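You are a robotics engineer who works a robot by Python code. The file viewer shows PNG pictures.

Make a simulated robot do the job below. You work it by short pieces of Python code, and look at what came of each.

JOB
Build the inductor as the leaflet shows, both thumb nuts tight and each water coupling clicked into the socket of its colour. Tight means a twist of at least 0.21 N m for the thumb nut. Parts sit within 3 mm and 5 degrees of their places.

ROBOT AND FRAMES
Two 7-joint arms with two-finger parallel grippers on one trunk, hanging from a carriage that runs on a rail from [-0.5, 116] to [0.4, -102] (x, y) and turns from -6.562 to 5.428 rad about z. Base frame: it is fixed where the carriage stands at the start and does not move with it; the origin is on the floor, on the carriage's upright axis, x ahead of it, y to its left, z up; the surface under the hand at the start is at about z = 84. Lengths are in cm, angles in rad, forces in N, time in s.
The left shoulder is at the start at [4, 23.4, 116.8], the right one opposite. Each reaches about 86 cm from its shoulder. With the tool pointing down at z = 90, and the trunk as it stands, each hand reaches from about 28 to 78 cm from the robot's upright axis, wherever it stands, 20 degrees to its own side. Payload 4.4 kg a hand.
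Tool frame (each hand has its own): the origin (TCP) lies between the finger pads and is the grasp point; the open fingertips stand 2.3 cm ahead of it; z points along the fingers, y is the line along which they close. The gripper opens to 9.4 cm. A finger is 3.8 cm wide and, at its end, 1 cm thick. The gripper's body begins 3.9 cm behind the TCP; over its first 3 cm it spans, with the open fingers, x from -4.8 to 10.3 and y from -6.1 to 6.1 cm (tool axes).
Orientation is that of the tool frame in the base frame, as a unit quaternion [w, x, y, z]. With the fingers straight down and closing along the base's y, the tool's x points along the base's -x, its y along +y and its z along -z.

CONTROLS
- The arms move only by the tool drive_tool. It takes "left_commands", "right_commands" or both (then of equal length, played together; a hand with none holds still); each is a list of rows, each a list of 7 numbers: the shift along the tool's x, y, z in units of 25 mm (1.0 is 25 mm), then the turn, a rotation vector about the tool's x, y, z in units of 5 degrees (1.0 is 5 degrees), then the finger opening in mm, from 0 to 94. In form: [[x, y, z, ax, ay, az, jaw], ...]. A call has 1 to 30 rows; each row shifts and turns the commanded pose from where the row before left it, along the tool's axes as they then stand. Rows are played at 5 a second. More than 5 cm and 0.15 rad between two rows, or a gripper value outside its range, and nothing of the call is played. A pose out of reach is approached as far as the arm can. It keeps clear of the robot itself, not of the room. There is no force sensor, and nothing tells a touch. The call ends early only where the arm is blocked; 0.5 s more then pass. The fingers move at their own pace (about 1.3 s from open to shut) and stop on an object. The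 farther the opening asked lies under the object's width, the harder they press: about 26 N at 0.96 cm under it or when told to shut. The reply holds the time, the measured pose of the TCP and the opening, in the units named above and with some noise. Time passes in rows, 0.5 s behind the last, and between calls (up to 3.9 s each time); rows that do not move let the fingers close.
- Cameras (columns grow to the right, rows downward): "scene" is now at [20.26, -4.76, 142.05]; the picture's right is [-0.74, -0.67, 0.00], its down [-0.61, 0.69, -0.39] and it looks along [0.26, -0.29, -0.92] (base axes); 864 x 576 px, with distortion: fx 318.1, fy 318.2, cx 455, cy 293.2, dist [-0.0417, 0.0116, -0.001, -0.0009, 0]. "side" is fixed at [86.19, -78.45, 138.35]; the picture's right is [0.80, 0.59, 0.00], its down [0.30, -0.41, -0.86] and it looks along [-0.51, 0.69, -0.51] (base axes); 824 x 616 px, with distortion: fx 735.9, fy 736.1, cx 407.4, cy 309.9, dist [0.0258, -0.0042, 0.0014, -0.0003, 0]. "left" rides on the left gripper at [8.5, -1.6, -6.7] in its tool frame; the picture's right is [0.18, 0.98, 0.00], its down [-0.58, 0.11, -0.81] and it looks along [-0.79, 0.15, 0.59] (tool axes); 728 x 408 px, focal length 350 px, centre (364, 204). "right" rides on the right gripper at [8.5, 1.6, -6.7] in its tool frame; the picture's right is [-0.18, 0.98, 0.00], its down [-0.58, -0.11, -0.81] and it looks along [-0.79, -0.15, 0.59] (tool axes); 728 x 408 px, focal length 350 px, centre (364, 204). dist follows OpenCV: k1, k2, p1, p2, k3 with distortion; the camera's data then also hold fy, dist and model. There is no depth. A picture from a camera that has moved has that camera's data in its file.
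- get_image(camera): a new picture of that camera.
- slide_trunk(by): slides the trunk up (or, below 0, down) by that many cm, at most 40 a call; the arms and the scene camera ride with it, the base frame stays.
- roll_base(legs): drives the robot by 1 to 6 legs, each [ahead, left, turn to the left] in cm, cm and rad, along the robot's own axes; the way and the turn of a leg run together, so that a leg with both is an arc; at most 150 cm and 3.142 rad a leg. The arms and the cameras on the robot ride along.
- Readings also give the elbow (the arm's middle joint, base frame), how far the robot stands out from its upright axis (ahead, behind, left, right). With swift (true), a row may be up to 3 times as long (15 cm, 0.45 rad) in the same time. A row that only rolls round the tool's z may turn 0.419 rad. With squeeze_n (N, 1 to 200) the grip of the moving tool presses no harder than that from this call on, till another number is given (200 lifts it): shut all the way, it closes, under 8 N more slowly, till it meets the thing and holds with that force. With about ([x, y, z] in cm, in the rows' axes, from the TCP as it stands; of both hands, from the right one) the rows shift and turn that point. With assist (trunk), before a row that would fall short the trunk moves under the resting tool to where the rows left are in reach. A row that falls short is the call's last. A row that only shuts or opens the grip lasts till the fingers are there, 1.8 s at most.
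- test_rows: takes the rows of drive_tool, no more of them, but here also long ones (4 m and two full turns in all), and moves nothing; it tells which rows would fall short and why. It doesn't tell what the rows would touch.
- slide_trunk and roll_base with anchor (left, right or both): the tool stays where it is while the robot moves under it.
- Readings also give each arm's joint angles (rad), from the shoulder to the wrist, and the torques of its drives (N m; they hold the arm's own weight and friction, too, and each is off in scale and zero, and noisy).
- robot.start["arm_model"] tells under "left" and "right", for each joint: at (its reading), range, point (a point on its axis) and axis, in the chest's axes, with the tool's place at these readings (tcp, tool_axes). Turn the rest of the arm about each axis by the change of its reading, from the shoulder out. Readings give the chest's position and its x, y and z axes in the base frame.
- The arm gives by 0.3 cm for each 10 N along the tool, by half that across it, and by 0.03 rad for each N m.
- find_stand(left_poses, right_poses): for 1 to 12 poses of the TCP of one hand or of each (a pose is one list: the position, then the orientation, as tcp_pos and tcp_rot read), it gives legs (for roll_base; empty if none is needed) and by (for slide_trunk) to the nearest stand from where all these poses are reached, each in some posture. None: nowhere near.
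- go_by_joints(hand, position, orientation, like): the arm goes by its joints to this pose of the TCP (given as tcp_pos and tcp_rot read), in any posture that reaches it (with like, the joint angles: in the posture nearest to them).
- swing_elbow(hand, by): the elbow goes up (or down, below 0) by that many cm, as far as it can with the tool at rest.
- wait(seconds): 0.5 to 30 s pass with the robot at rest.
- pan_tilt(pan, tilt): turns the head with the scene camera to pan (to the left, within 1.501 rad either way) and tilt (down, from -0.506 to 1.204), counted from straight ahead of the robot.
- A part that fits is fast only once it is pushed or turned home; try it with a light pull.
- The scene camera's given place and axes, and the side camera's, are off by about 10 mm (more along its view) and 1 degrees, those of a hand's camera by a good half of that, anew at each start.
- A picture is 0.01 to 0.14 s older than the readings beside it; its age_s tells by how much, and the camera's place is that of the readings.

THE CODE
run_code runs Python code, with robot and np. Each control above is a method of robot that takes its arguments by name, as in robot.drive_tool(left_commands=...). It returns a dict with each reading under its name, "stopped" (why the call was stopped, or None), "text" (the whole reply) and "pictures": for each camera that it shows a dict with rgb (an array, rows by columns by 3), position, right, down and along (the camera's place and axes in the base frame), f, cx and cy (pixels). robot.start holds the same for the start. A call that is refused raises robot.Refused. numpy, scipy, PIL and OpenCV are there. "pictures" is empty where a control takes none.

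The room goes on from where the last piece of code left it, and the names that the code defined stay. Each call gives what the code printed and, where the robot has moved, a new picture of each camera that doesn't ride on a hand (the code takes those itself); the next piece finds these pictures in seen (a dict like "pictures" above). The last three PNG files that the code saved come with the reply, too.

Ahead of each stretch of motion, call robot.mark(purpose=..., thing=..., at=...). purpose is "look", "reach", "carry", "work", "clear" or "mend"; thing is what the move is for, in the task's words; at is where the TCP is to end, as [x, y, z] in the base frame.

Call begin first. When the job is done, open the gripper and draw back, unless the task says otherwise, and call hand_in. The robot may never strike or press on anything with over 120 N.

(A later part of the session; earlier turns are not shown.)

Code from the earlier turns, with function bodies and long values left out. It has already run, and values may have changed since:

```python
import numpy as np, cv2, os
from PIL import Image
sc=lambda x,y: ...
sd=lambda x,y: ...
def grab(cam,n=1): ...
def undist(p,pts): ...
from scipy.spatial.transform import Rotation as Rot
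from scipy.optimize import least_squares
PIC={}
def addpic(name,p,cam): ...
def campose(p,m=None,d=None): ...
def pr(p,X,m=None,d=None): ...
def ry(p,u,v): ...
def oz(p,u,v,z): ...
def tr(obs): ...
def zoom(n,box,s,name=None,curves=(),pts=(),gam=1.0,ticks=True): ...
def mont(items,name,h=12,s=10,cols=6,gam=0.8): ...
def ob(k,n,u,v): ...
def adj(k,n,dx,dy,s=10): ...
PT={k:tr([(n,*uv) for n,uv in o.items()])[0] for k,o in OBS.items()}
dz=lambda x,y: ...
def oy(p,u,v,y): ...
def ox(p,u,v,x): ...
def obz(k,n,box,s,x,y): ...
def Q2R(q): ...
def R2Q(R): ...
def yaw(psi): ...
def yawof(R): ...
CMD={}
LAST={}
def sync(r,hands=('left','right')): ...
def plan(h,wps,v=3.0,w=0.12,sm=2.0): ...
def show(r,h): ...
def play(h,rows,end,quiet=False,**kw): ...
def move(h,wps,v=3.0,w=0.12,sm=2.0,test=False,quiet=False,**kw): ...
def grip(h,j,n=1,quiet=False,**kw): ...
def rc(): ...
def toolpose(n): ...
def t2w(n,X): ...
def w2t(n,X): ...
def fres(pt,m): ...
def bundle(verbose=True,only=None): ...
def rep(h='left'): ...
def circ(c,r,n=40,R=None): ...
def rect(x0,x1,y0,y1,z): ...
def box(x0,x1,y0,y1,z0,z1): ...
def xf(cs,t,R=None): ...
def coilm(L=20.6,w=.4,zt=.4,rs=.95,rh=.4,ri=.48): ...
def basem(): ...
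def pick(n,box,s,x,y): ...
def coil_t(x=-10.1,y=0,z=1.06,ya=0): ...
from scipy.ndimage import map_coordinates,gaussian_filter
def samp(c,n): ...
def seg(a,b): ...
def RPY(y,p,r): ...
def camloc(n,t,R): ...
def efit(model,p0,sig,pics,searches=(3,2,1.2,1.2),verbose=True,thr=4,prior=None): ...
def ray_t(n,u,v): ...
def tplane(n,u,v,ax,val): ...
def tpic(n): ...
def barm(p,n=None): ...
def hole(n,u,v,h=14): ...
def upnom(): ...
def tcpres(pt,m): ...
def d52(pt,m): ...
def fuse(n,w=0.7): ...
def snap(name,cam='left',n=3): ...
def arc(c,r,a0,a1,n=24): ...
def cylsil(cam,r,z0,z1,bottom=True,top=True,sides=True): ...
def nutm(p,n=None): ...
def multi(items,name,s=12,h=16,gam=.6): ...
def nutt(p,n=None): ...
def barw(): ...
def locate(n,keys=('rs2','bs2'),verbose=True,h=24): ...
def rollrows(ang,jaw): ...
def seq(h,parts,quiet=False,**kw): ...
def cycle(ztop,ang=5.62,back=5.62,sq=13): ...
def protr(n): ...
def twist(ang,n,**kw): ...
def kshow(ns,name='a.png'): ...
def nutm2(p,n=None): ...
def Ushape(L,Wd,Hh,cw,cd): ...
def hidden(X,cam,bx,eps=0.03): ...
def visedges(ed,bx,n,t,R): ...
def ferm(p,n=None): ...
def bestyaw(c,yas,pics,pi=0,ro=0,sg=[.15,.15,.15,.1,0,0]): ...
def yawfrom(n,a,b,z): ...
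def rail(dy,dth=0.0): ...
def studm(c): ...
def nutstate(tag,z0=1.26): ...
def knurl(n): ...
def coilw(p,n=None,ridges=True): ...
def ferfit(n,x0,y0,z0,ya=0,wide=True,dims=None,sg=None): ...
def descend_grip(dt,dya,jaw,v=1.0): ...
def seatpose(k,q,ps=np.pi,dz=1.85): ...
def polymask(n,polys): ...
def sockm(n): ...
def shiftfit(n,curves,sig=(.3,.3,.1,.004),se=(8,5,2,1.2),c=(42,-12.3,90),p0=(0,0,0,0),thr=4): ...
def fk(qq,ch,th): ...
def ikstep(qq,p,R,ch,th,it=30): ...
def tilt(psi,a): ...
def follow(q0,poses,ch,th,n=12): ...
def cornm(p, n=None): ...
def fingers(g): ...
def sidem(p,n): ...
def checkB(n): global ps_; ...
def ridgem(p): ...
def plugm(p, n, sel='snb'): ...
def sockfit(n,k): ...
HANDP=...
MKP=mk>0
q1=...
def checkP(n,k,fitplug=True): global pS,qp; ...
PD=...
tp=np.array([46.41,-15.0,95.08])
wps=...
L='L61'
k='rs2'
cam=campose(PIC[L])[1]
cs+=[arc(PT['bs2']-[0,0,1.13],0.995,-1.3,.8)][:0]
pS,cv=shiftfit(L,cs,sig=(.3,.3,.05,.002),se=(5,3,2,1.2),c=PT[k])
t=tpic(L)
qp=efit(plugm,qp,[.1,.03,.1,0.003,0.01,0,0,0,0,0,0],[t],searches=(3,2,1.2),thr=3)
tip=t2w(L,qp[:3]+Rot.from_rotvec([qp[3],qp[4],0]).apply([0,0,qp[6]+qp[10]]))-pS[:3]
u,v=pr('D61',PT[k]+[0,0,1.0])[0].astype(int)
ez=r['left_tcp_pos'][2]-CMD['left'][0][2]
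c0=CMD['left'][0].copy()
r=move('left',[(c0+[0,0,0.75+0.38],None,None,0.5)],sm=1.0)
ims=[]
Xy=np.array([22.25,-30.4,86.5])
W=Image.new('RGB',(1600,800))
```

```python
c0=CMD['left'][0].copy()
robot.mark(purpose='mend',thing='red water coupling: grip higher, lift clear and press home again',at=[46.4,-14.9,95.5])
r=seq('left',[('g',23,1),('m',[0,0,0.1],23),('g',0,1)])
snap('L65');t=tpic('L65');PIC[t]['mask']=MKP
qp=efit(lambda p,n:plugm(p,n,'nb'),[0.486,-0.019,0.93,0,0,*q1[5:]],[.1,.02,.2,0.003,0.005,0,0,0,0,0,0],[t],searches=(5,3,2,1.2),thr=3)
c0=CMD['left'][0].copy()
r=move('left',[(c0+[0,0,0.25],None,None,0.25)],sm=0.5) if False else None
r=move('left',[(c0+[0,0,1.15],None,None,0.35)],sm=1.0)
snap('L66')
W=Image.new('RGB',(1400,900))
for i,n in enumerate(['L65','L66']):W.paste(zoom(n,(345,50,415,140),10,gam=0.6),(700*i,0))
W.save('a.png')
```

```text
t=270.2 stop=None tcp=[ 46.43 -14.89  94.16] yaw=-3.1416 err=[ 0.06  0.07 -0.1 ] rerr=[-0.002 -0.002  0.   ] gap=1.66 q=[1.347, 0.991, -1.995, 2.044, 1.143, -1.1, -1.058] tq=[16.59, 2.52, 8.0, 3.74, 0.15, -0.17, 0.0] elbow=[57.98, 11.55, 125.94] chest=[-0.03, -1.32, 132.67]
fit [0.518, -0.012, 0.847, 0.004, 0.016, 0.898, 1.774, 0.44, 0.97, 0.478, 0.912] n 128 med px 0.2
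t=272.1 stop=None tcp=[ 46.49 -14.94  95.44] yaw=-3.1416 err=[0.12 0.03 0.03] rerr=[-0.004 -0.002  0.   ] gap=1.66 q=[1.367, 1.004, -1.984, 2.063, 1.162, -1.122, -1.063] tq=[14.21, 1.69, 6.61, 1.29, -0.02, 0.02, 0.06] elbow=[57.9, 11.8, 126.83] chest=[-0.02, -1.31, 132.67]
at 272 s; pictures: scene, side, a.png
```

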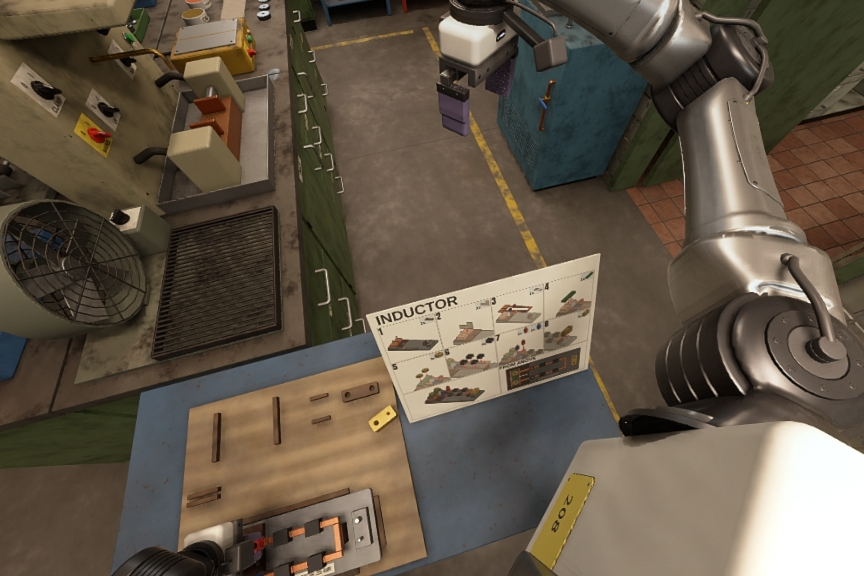

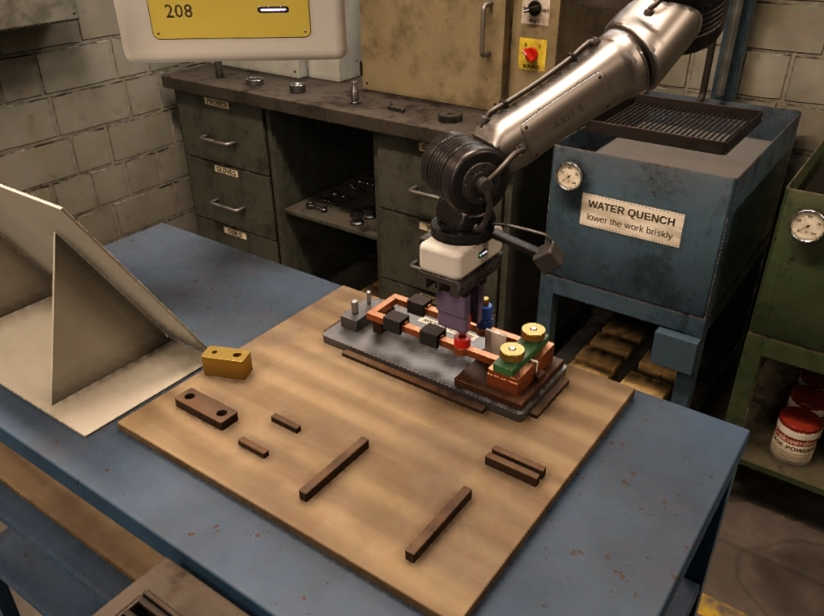

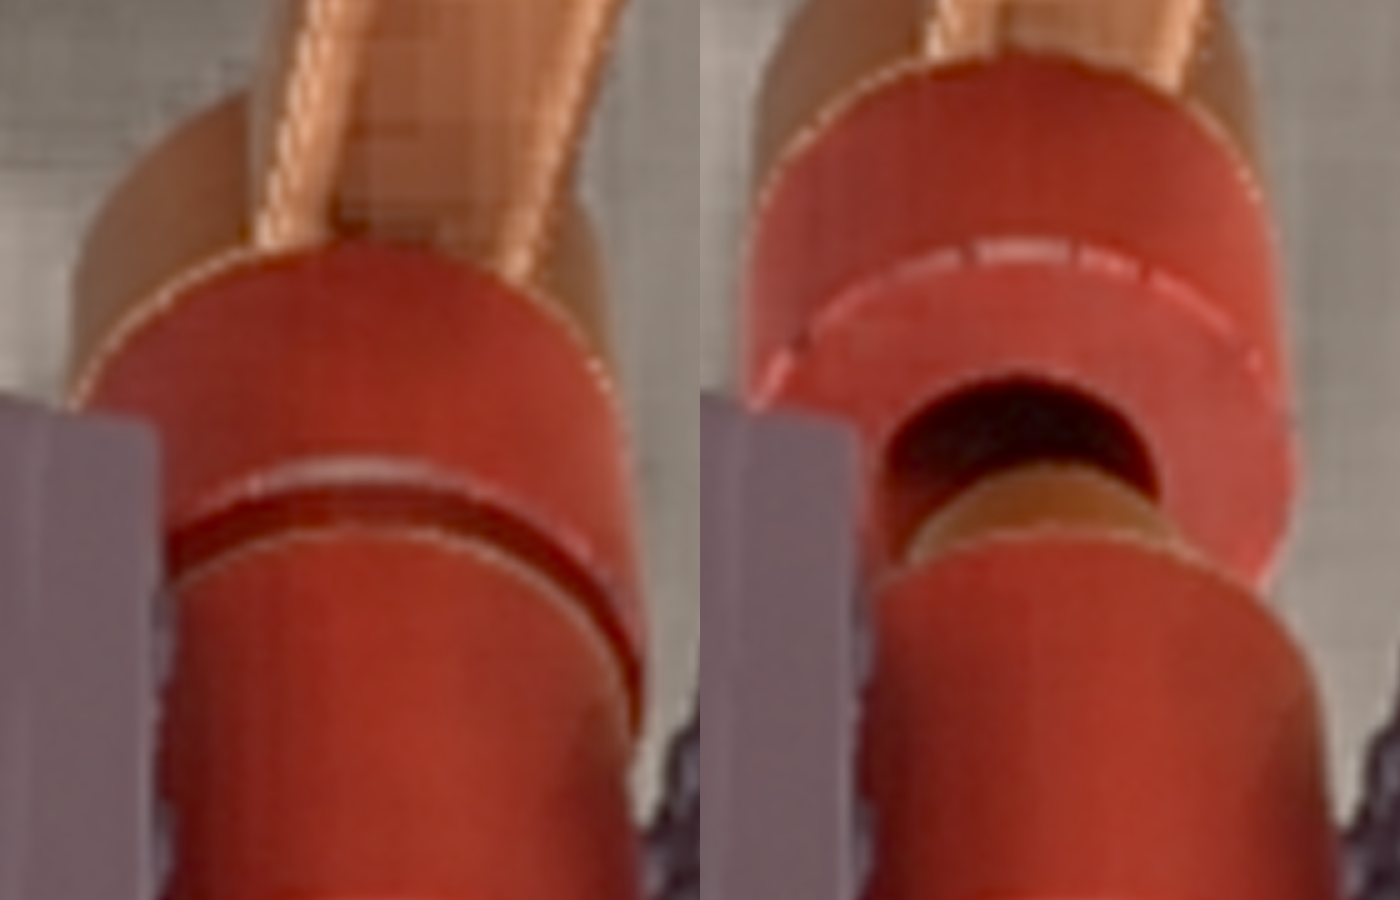

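```python
def alignR(L):
    global qp
    k='rs2';cam=campose(PIC[L])[1];cs=[arc(PT[k],0.51,-1.6,1.6)]
    for kk in('rs2','bs2'):cs+=xf(cylsil(cam-PT[kk],0.995,-0.95,-0.1,top=False,bottom=False),PT[kk])
    polymask(L,[[(a,b-4) if i<8 and 360<a<410 else (a,b) for i,(a,b) in enumerate(HANDP[0])]]);pS,cv=shiftfit(L,cs,sig=(.3,.3,.05,.002),se=(5,3,2,1.2),c=PT[k]);PIC[L].pop('mask')
    t=tpic(L);PIC[t]['mask']=MKP
    qp=efit(plugm,qp,[.1,.03,.1,0.003,0.01,0,0,0,0,0,0],[t],searches=(3,2,1.2),thr=3)
    tip=t2w(L,qp[:3]+Rot.from_rotvec([qp[3],qp[4],0]).apply([0,0,qp[6]+qp[10]]))-pS[:3];print('tip rel socket',(tip-PT[k]).round(3))
    zoom(L,(330,40,440,210),6,'a.png',curves=cv+[t2w(L,c) for c in plugm(qp,t)],gam=0.7)
    return tip-PT[k]
qp[3:5]=0;e=alignR('L66')
```

```text
fit [-0.044, 0.061, 0.053, 0.0] n 50 med px 0.09
fit [0.505, -0.01, 0.848, 0.007, -0.006, 0.898, 1.774, 0.44, 0.97, 0.478, 0.912] n 156 med px 0.18
tip rel socket [ 0.129 -0.073  0.56 ]
at 272 s; pictures: a.png
```

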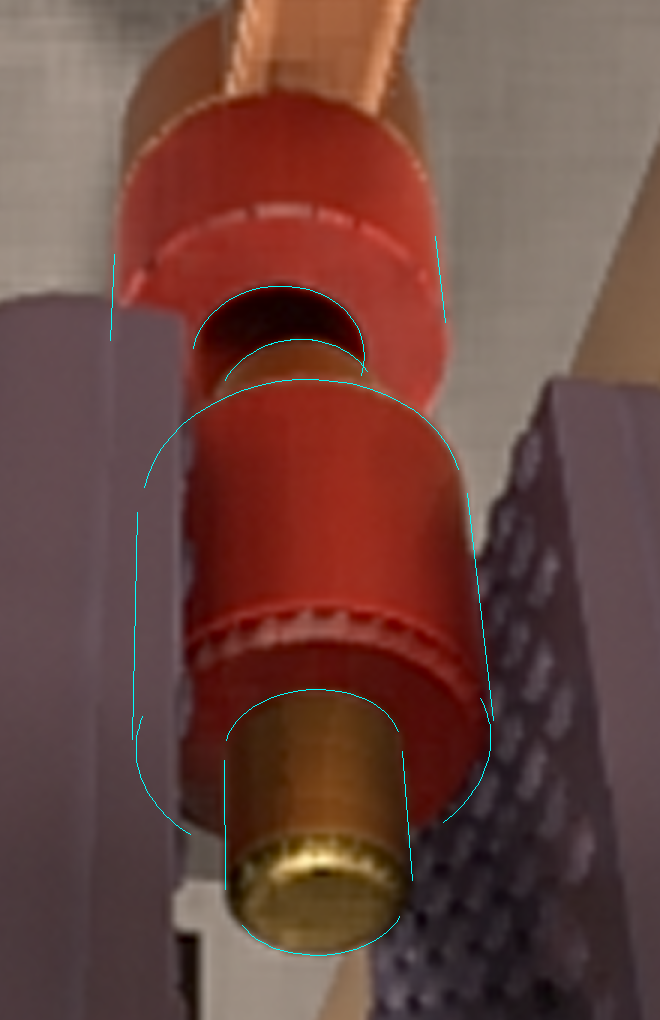

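```python
c0=CMD['left'][0].copy()
robot.mark(purpose='work',thing='red water coupling: press into its socket',at=[46.4,-14.9,94.0])
r=move('left',[(c0+[-0.04,0.04,-0.42],None,None,0.3)],sm=1.0)
snap('L67');e=alignR('L67')
```

```text
t=273.0 stop=None tcp=[ 46.54 -14.8   94.98] yaw=-3.1416 err=[ 0.21  0.12 -0.01] rerr=[-0.002 -0.002  0.   ] gap=1.66 q=[1.36, 1.002, -1.986, 2.059, 1.154, -1.115, -1.061] tq=[13.7, 2.83, 6.52, 2.2, 0.05, -0.06, -0.06] elbow=[58.06, 11.63, 126.66] chest=[-0.02, -1.31, 132.67]
fit [0.058, 0.13, -0.0, 0.001] n 32 med px 0.18
fit [0.465, -0.001, 0.901, 0.021, 0.037, 0.898, 1.774, 0.44, 0.97, 0.478, 0.912] n 152 med px 0.23
tip rel socket [0.137 0.066 0.109]
at 273 s; pictures: scene, side, a.png
```

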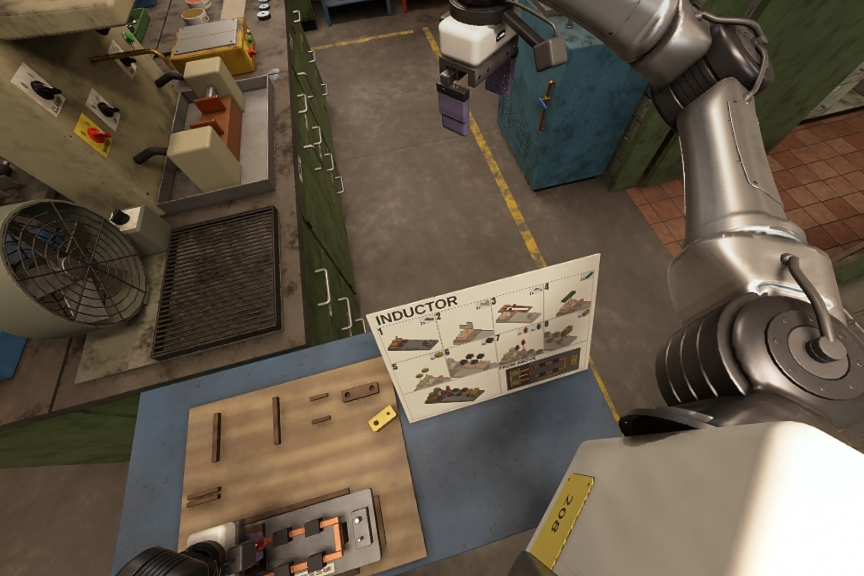

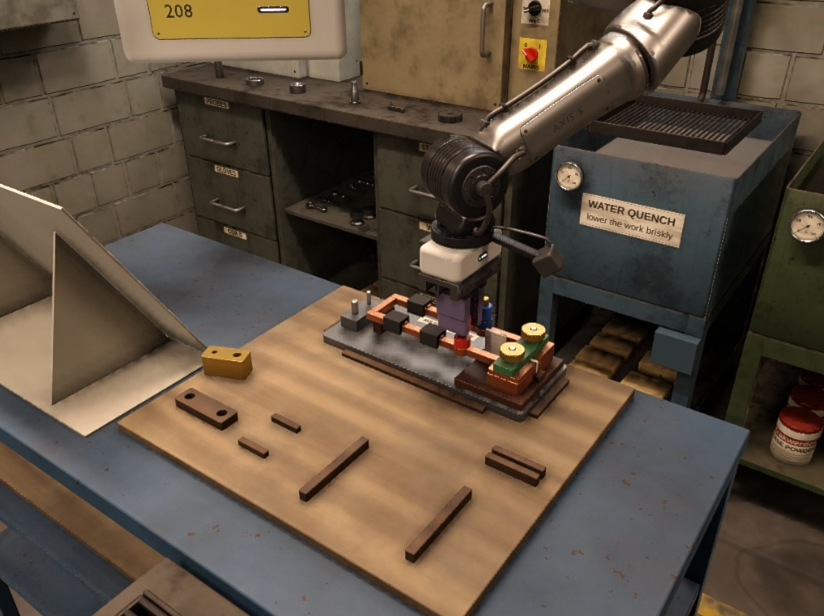

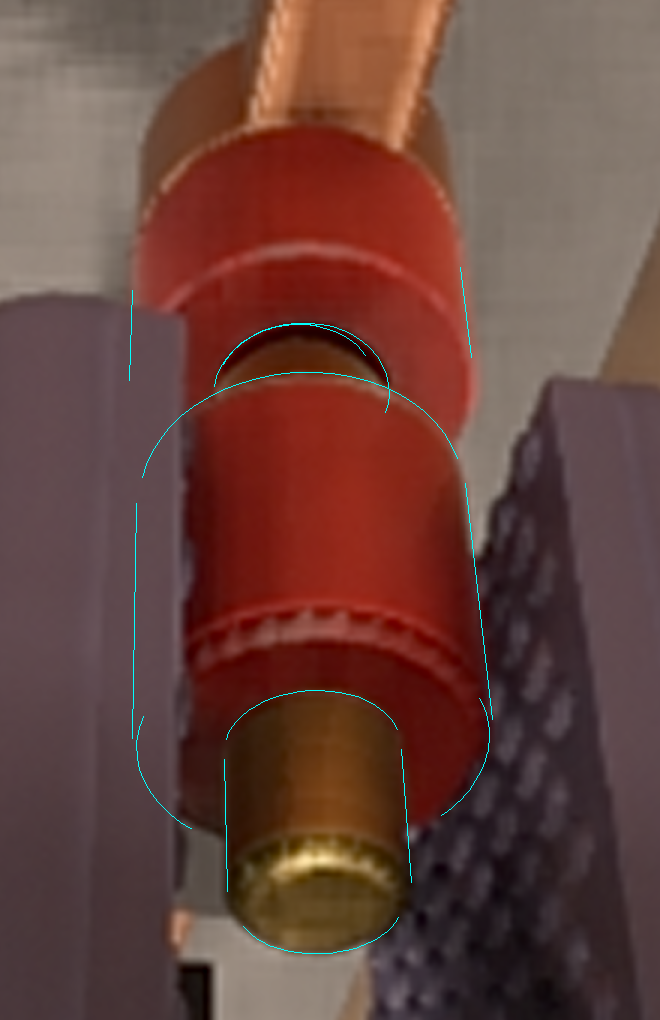

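```python
c0=CMD['left'][0].copy();qp=np.array([0.505,-0.01,0.848,0,0,*q1[5:]])
r=move('left',[(np.array([c0[0]-0.01,c0[1],92.85]),None,None,0.3)],sm=1.0)
snap('L68')
def gapprof(n):
    a=PIC[n]['rgbf'][85:125,379:385].mean(1);return a
W=Image.new('RGB',(1500,800))
for i,n in enumerate(['L57','L63','L68']):W.paste(zoom(n,(357,70,407,150),10,gam=0.6),(500*i,0))
W.save('a.png')
```

```text
t=275.1 stop=None tcp=[ 46.45 -14.88  93.93] yaw=3.1396 err=[0.13 0.04 1.08] rerr=[-0.002 -0.004 -0.002] gap=1.67 q=[1.344, 0.983, -2.007, 2.033, 1.133, -1.087, -1.051] tq=[6.66, 0.34, 2.16, -2.99, -0.89, 0.55, -0.14] elbow=[57.91, 11.13, 126.02] chest=[0.01, -1.23, 132.75]
at 275 s; pictures: scene, side, a.png
```

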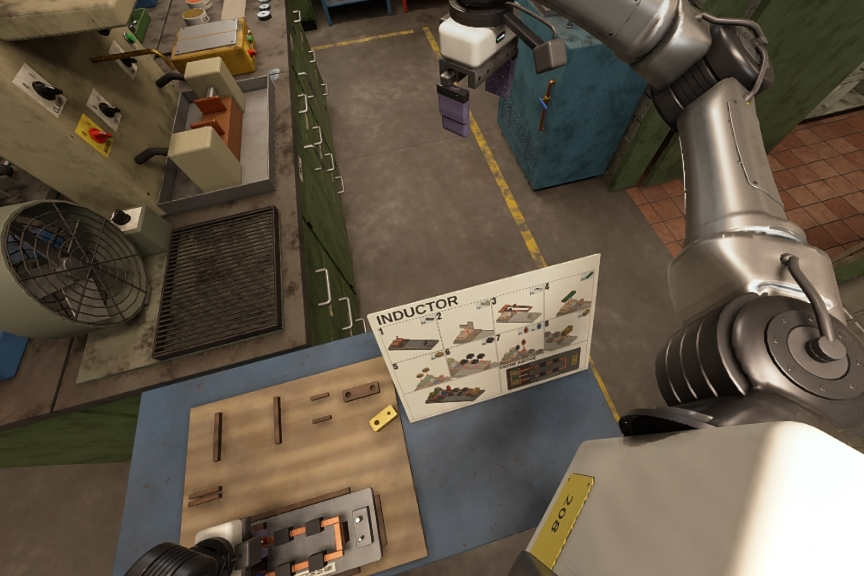

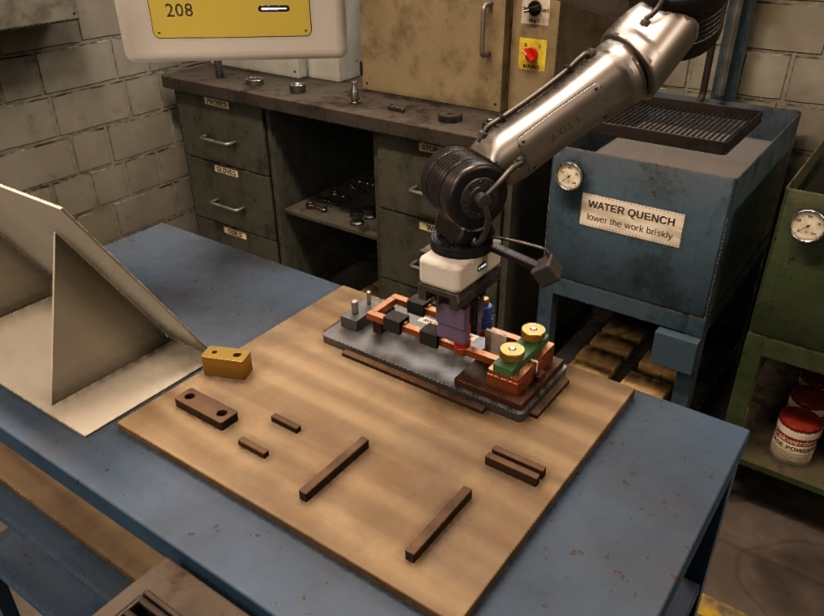

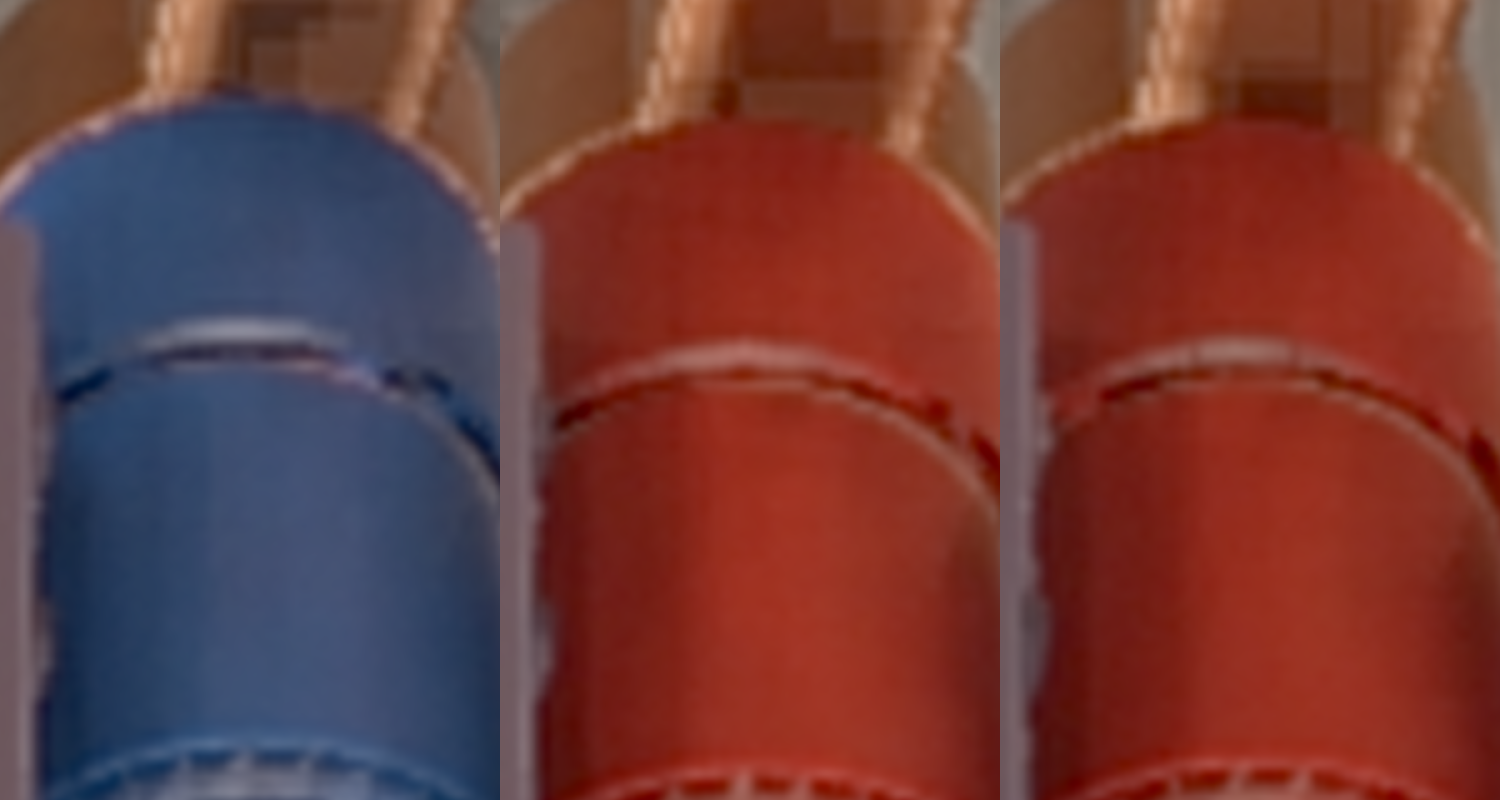

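```python
c0=CMD['left'][0].copy()
robot.mark(purpose='work',thing='red water coupling: check with a light pull',at=[46.4,-14.9,94.1])
r=move('left',[(np.array([c0[0],c0[1],94.15]),None,None,0.45)],sm=1.0)
snap('L69')
W=Image.new('RGB',(1500,800))
for i,n in enumerate(['L64','L68','L69']):W.paste(zoom(n,(357,70,407,150),10,gam=0.6),(500*i,0))
W.save('a.png')
```

```text
t=276.3 stop=None tcp=[ 46.49 -14.82  93.95] yaw=-3.1416 err=[ 0.17  0.11 -0.2 ] rerr=[-0.004 -0.002  0.   ] gap=1.64 q=[1.346, 0.988, -2.004, 2.037, 1.138, -1.091, -1.056] tq=[16.9, 3.26, 8.85, 4.75, 0.47, -0.36, -0.09] elbow=[58.02, 11.29, 126.33] chest=[-0.02, -1.27, 132.68]
at 276 s; pictures: scene, side, a.png
```

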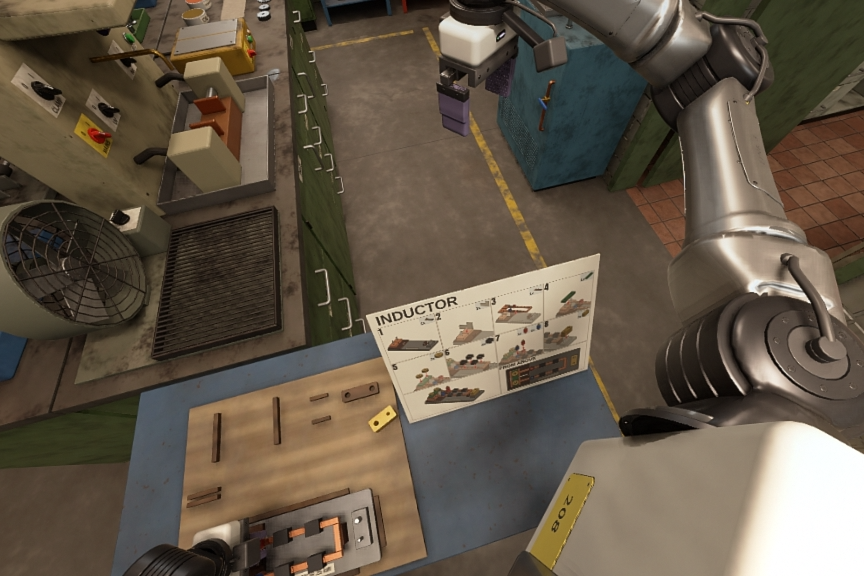

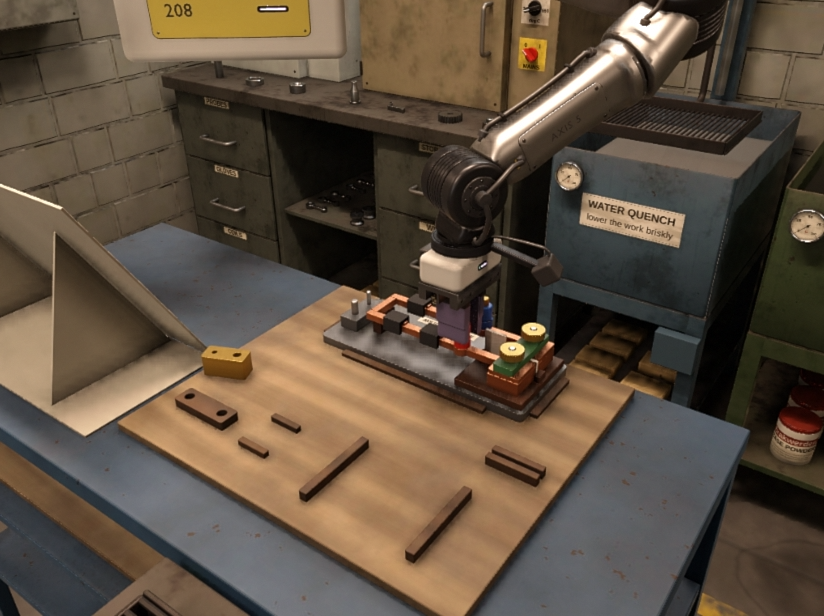

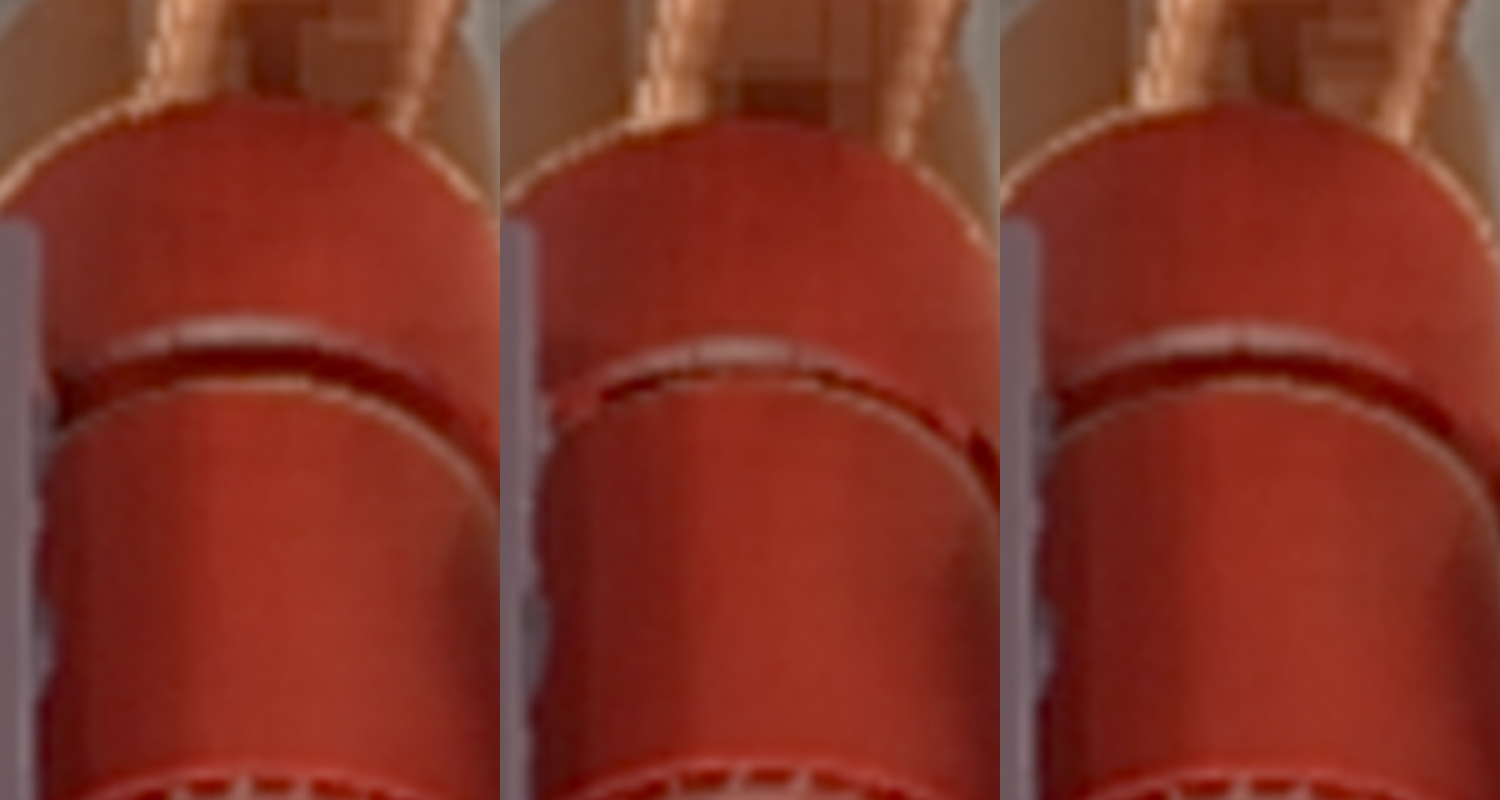

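```python
r=robot.wait(seconds=1.0);LAST.update(r);print(r['time_s'],r['left_tcp_pos'],CMD['left'][0],r['left_joint torques'])
snap('L70')
def vshift(a,b,box):
    x0,y0,x1,y1=box;A=PIC[a]['rgbf'].mean(-1).astype(np.float32);B=PIC[b]['rgbf'].mean(-1).astype(np.float32)
    gy,gx=np.mgrid[y0:y1,x0:x1];T=A[y0:y1,x0:x1];T=(T-T.mean())/T.std();best=None
    def f(d):
        S=map_coordinates(B,[gy+d[1],gx+d[0]],order=3,mode='nearest');return (((S-S.mean())/S.std())-T).ravel()
    for v0 in(-4,-2,0,2,4):
        s=least_squares(f,[0.01,v0+.01],diff_step=1e-2)
        if best is None or s.cost<best.cost:best=s
    return best.x.round(2)
for a,b in[('L57','L58'),('L55','L57'),('L55','L58'),('L61','L63'),('L63','L64'),('L64','L65'),('L67','L68'),('L68','L69'),('L69','L70'),('L63','L68')]:
    print(a,b,'socket',vshift(a,b,(364,68,402,90)),'plug',vshift(a,b,(368,140,402,200)))
```

```text
277.3 [46.49, -14.82, 93.99] [ 46.32  -14.925  94.15 ] [16.66, 2.13, 7.68, 3.57, 0.3, -0.08, -0.11]
L57 L58 socket [ 0.07 -0.04] plug [0.15 0.05]
L55 L57 socket [ 0.78 -1.75] plug [0.16 0.2 ]
L55 L58 socket [ 0.56 -1.76] plug [0.33 0.25]
L61 L63 socket [12.2  14.49] plug [0.1  0.05]
L63 L64 socket [ 0.01 -2.13] plug [0.12 0.07]
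L64 L65 socket [-0.63 -5.32] plug [-0.02 -6.85]
L67 L68 socket [-1.34 14.52] plug [-0.19  5.84]
L68 L69 socket [ 0.08 -1.34] plug [0.17 1.05]
L69 L70 socket [-0.04 -1.21] plug [-0.01  0.01]
L63 L68 socket [-0.7   0.39] plug [-0.1  -0.98]
at 277 s; pictures: scene, side
```

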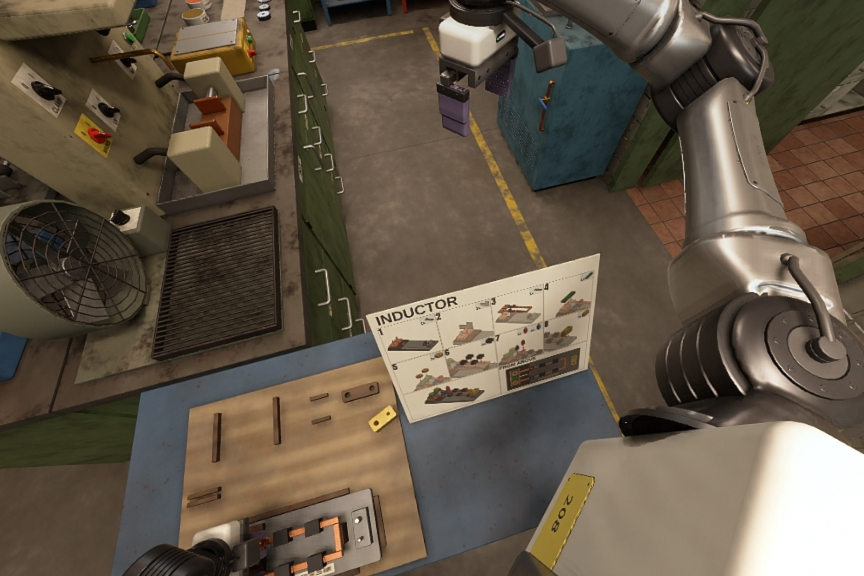

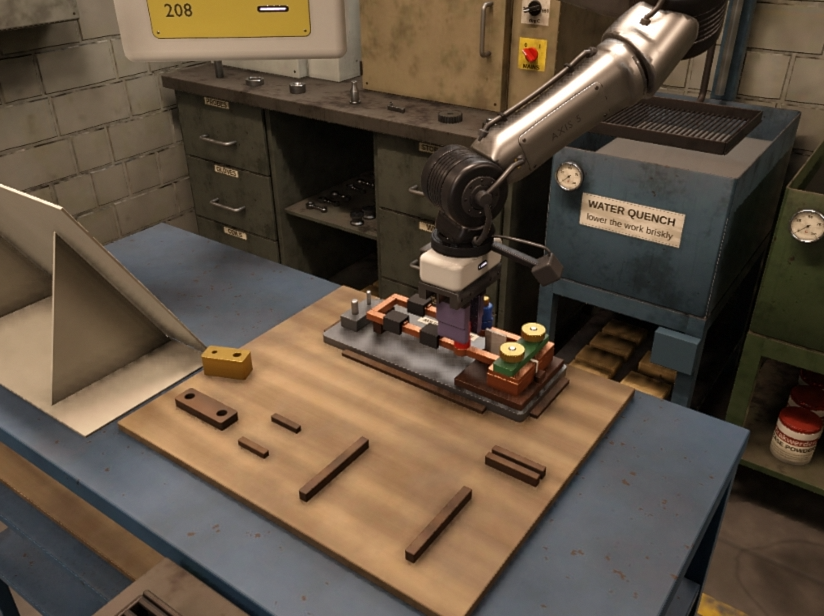

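```python
def prof(n,u0,u1,v0,v1):
    a=PIC[n]['rgbf'];vv=np.arange(v0,v1,0.1);uu=np.arange(u0,u1+.1,0.5)
    return vv,np.stack([map_coordinates(a[...,k],np.meshgrid(vv-.5,uu-.5,indexing='ij'),order=3).mean(1) for k in range(3)],-1)
def edge(n,u0,u1,v0,v1,mode):
    vv,c=prof(n,u0,u1,v0,v1);g=c.sum(1)
    if mode=='peak':w=np.clip(g-(g.max()*.5+np.median(g)*.5),0,None);return (w*vv).sum()/w.sum()
    d=np.linalg.norm(np.gradient(c,axis=0),axis=1);w=np.clip(d-.6*d.max(),0,None);return (w*vv).sum()/w.sum()
for n in['L55','L57','L58','L61','L63','L64','L68','L69','L70']:
    t=tpic(n);PIC[t]['mask']=MKP
    f=efit(lambda p,nn:plugm(p,nn,'n'),[0.485,-0.018,0.7,0,0,*q1[5:]],[0,.03,.3,0,0,0,0,0,0,0,0],[t],searches=(5,3,2,1.2),thr=3,verbose=False)
    rim=edge(n,379,384,99,107.0 if n not in('L57','L58') else 104.6,'peak') if n not in('L55','L61') else np.nan
    # height of the rim in the tool frame for a socket coaxial with the plug
    zs=np.arange(2.2,3.0,0.002);vs=np.array([pr(t,[[0.485+0.965,-0.018-0.18,z]])[0][1] for z in zs]);zr=np.interp(-rim,-vs,zs)
    print(n,'plug top z',f[2].round(3),'rim v',round(rim,2),'rim z',round(zr,3),'top above rim',round(zr-f[2],3))
W=Image.new('RGB',(1600,1000))
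for i,n in enumerate(['L57','L63','L68','L70']):W.paste(zoom(n,(342,50,422,250),5,gam=0.6),(400*i,0))
W.save('a.png')
```

```text
L55 plug top z 0.732 rim v nan rim z nan top above rim nan
L57 plug top z 0.722 rim v 103.04 rim z 2.517 top above rim 1.794
L58 plug top z 0.722 rim v 102.99 rim z 2.519 top above rim 1.797
L61 plug top z 0.621 rim v nan rim z nan top above rim nan
L63 plug top z 0.62 rim v 105.46 rim z 2.402 top above rim 1.782
L64 plug top z 0.62 rim v 102.87 rim z 2.525 top above rim 1.905
L68 plug top z 0.653 rim v 105.06 rim z 2.421 top above rim 1.768
L69 plug top z 0.611 rim v 103.54 rim z 2.493 top above rim 1.882
L70 plug top z 0.613 rim v 102.11 rim z 2.561 top above rim 1.948
at 277 s; pictures: a.png
```

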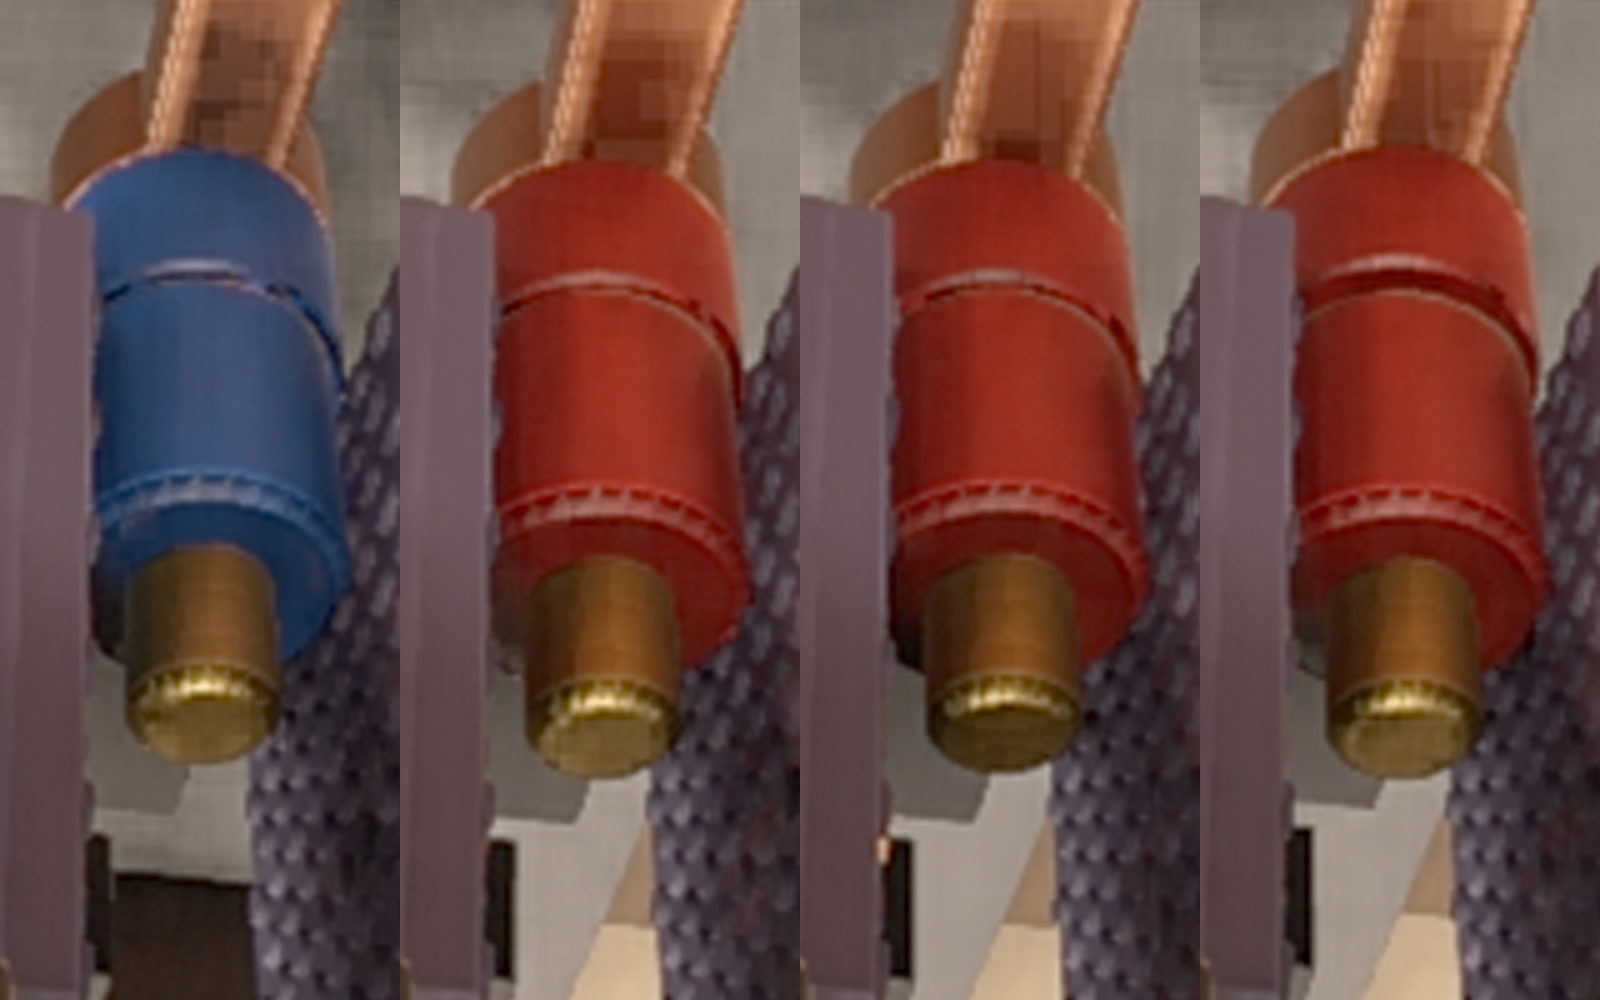

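```python
robot.mark(purpose='mend',thing='red water coupling: lift clear and press home again',at=[46.4,-14.9,97.0])
r=seq('left',[('g',23,1),('m',[0,0,0.12],23),('g',0,1)],quiet=True)
c0=CMD['left'][0].copy()
r=move('left',[(c0+[0,0,1.0],None,None,0.4),(c0+[0,0,3.0],None,None,0.9)],sm=1.0)
snap('L71');t=tpic('L71');PIC[t]['mask']=MKP
qp=efit(plugm,[0.49,-0.018,0.88,0,0,*q1[5:]],[.1,.03,.2,0.003,0.01,0,0,0,0,0,0],[t],searches=(5,3,2,1.2),thr=3)
zoom('L71',(250,0,480,220),4.5,'a.png',gam=0.7,curves=[t2w('L71',c) for c in plugm(qp,t)])
snap('D71','side',8);u,v=pr('D71',PT['rs2']+[0,0,2.0])[0].astype(int);zoom('D71',(u-30,v-35,u+40,v+30),14,'b.png',gam=0.6)
```

```text
t=280.8 stop=None tcp=[ 46.46 -14.9   97.33] yaw=3.1396 err=[0.14 0.03 0.06] rerr=[-0.006 -0.002 -0.002] gap=1.64 q=[1.401, 1.021, -1.976, 2.098, 1.187, -1.15, -1.063] tq=[14.1, 2.1, 6.5, 0.93, 0.01, -0.11, 0.01] elbow=[58.06, 12.37, 127.61] chest=[-0.01, -1.26, 132.7]
fit [0.46, -0.005, 0.93, 0.015, -0.002, 0.898, 1.774, 0.44, 0.97, 0.478, 0.912] n 154 med px 0.22
at 281 s; pictures: scene, side, a.png, b.png
```

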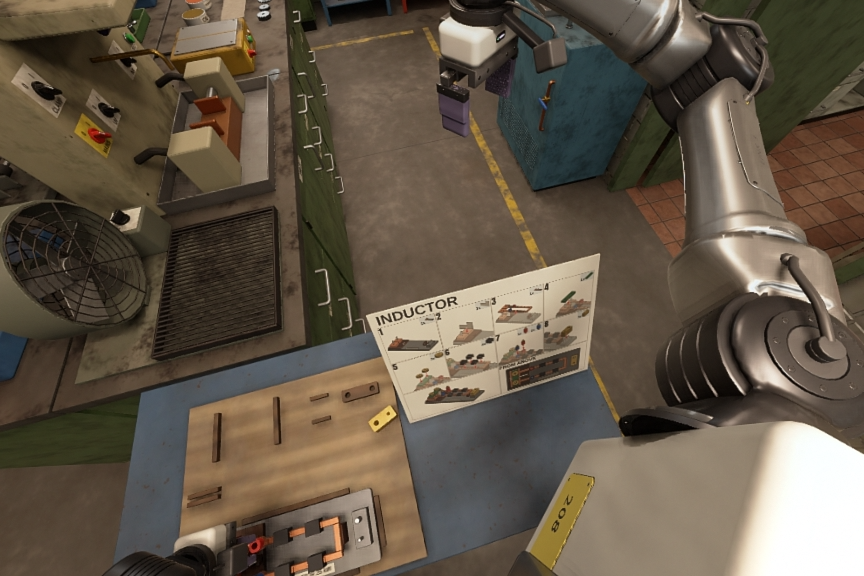

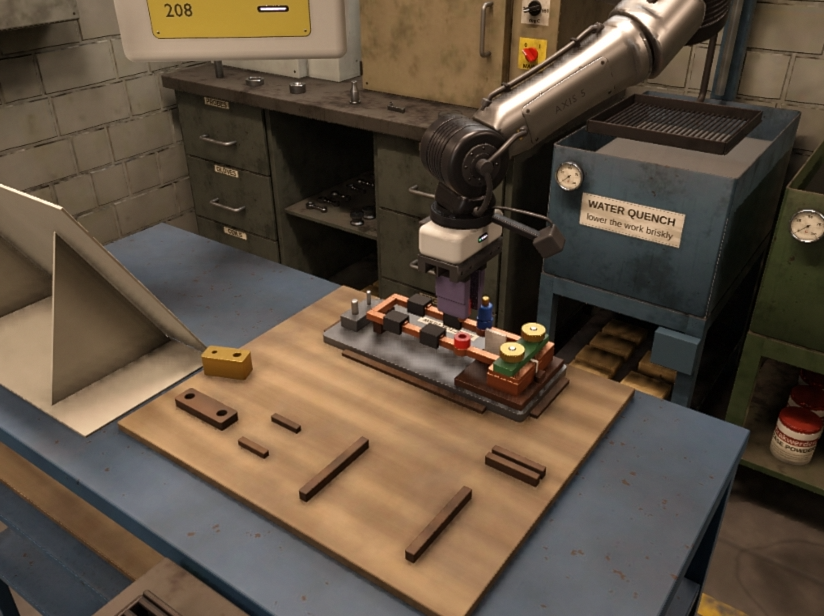

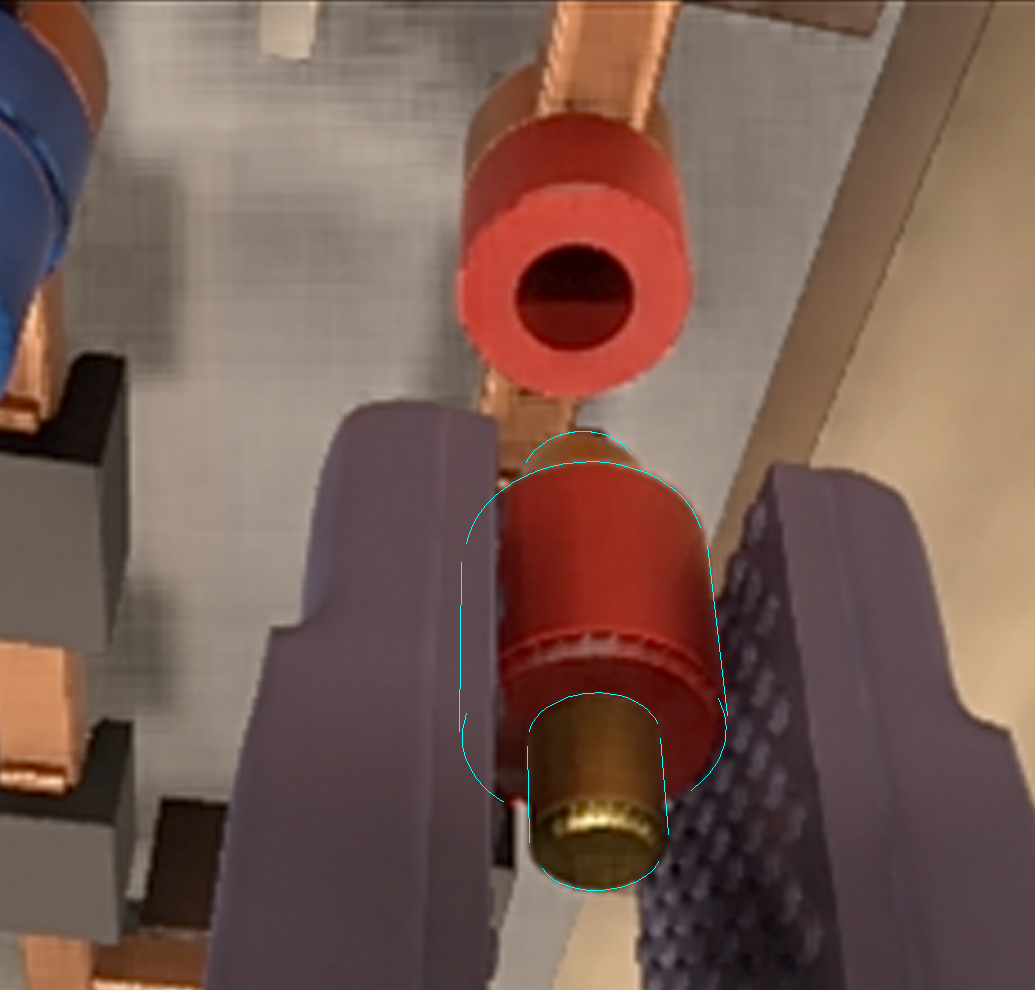

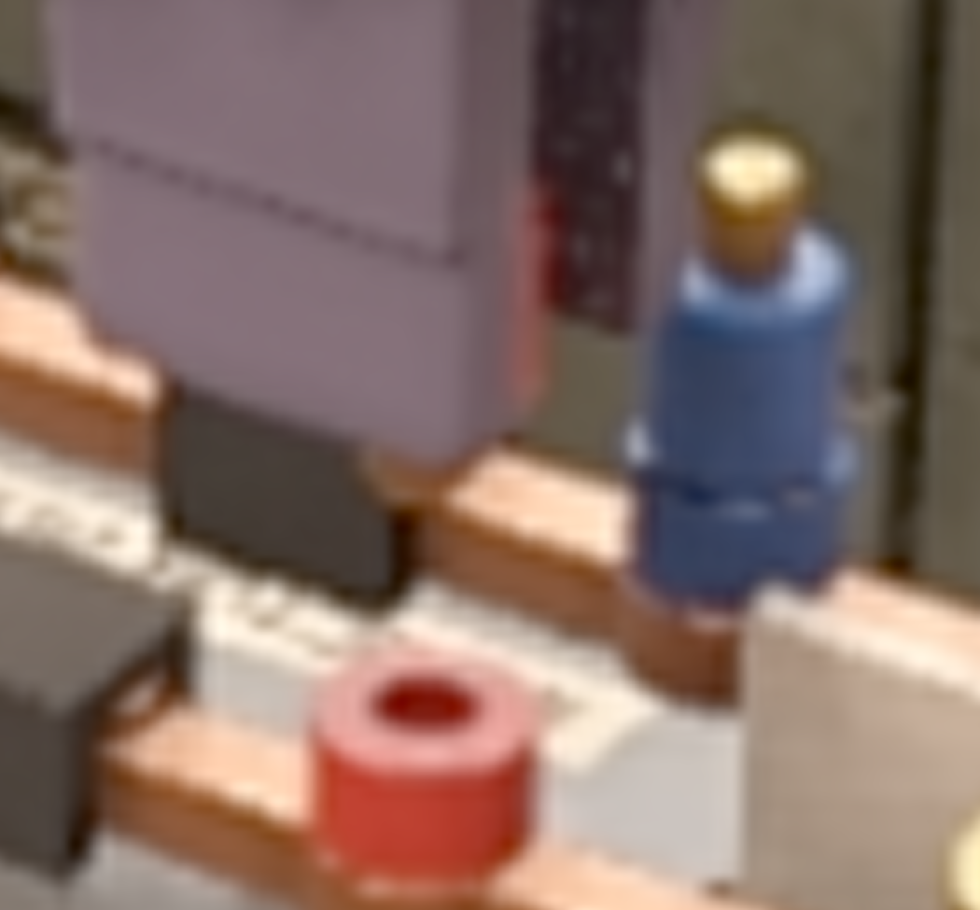

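```python
c0=CMD['left'][0].copy()
robot.mark(purpose='work',thing='red water coupling: press into its socket',at=[46.4,-14.9,94.05])
r=move('left',[(np.array([46.33,-14.93,95.1]),None,None,0.7)],sm=1.2)
snap('L72')
W=Image.new('RGB',(1500,750))
for i,n in enumerate(['L55','L67','L72']):W.paste(zoom(n,(357,65,407,140),10,gam=0.6),(500*i,0))
W.save('a.png')
```

```text
t=282.2 stop=None tcp=[ 46.31 -15.02  95.26] yaw=-3.1416 err=[-0.02 -0.09  0.16] rerr=[-0.004 -0.002  0.   ] gap=1.64 q=[1.358, 1.002, -1.984, 2.061, 1.15, -1.115, -1.058] tq=[14.28, 1.94, 6.64, 2.73, -0.11, -0.14, -0.1] elbow=[58.06, 11.81, 126.58] chest=[-0.01, -1.25, 132.7]
at 282 s; pictures: scene, side, a.png
```

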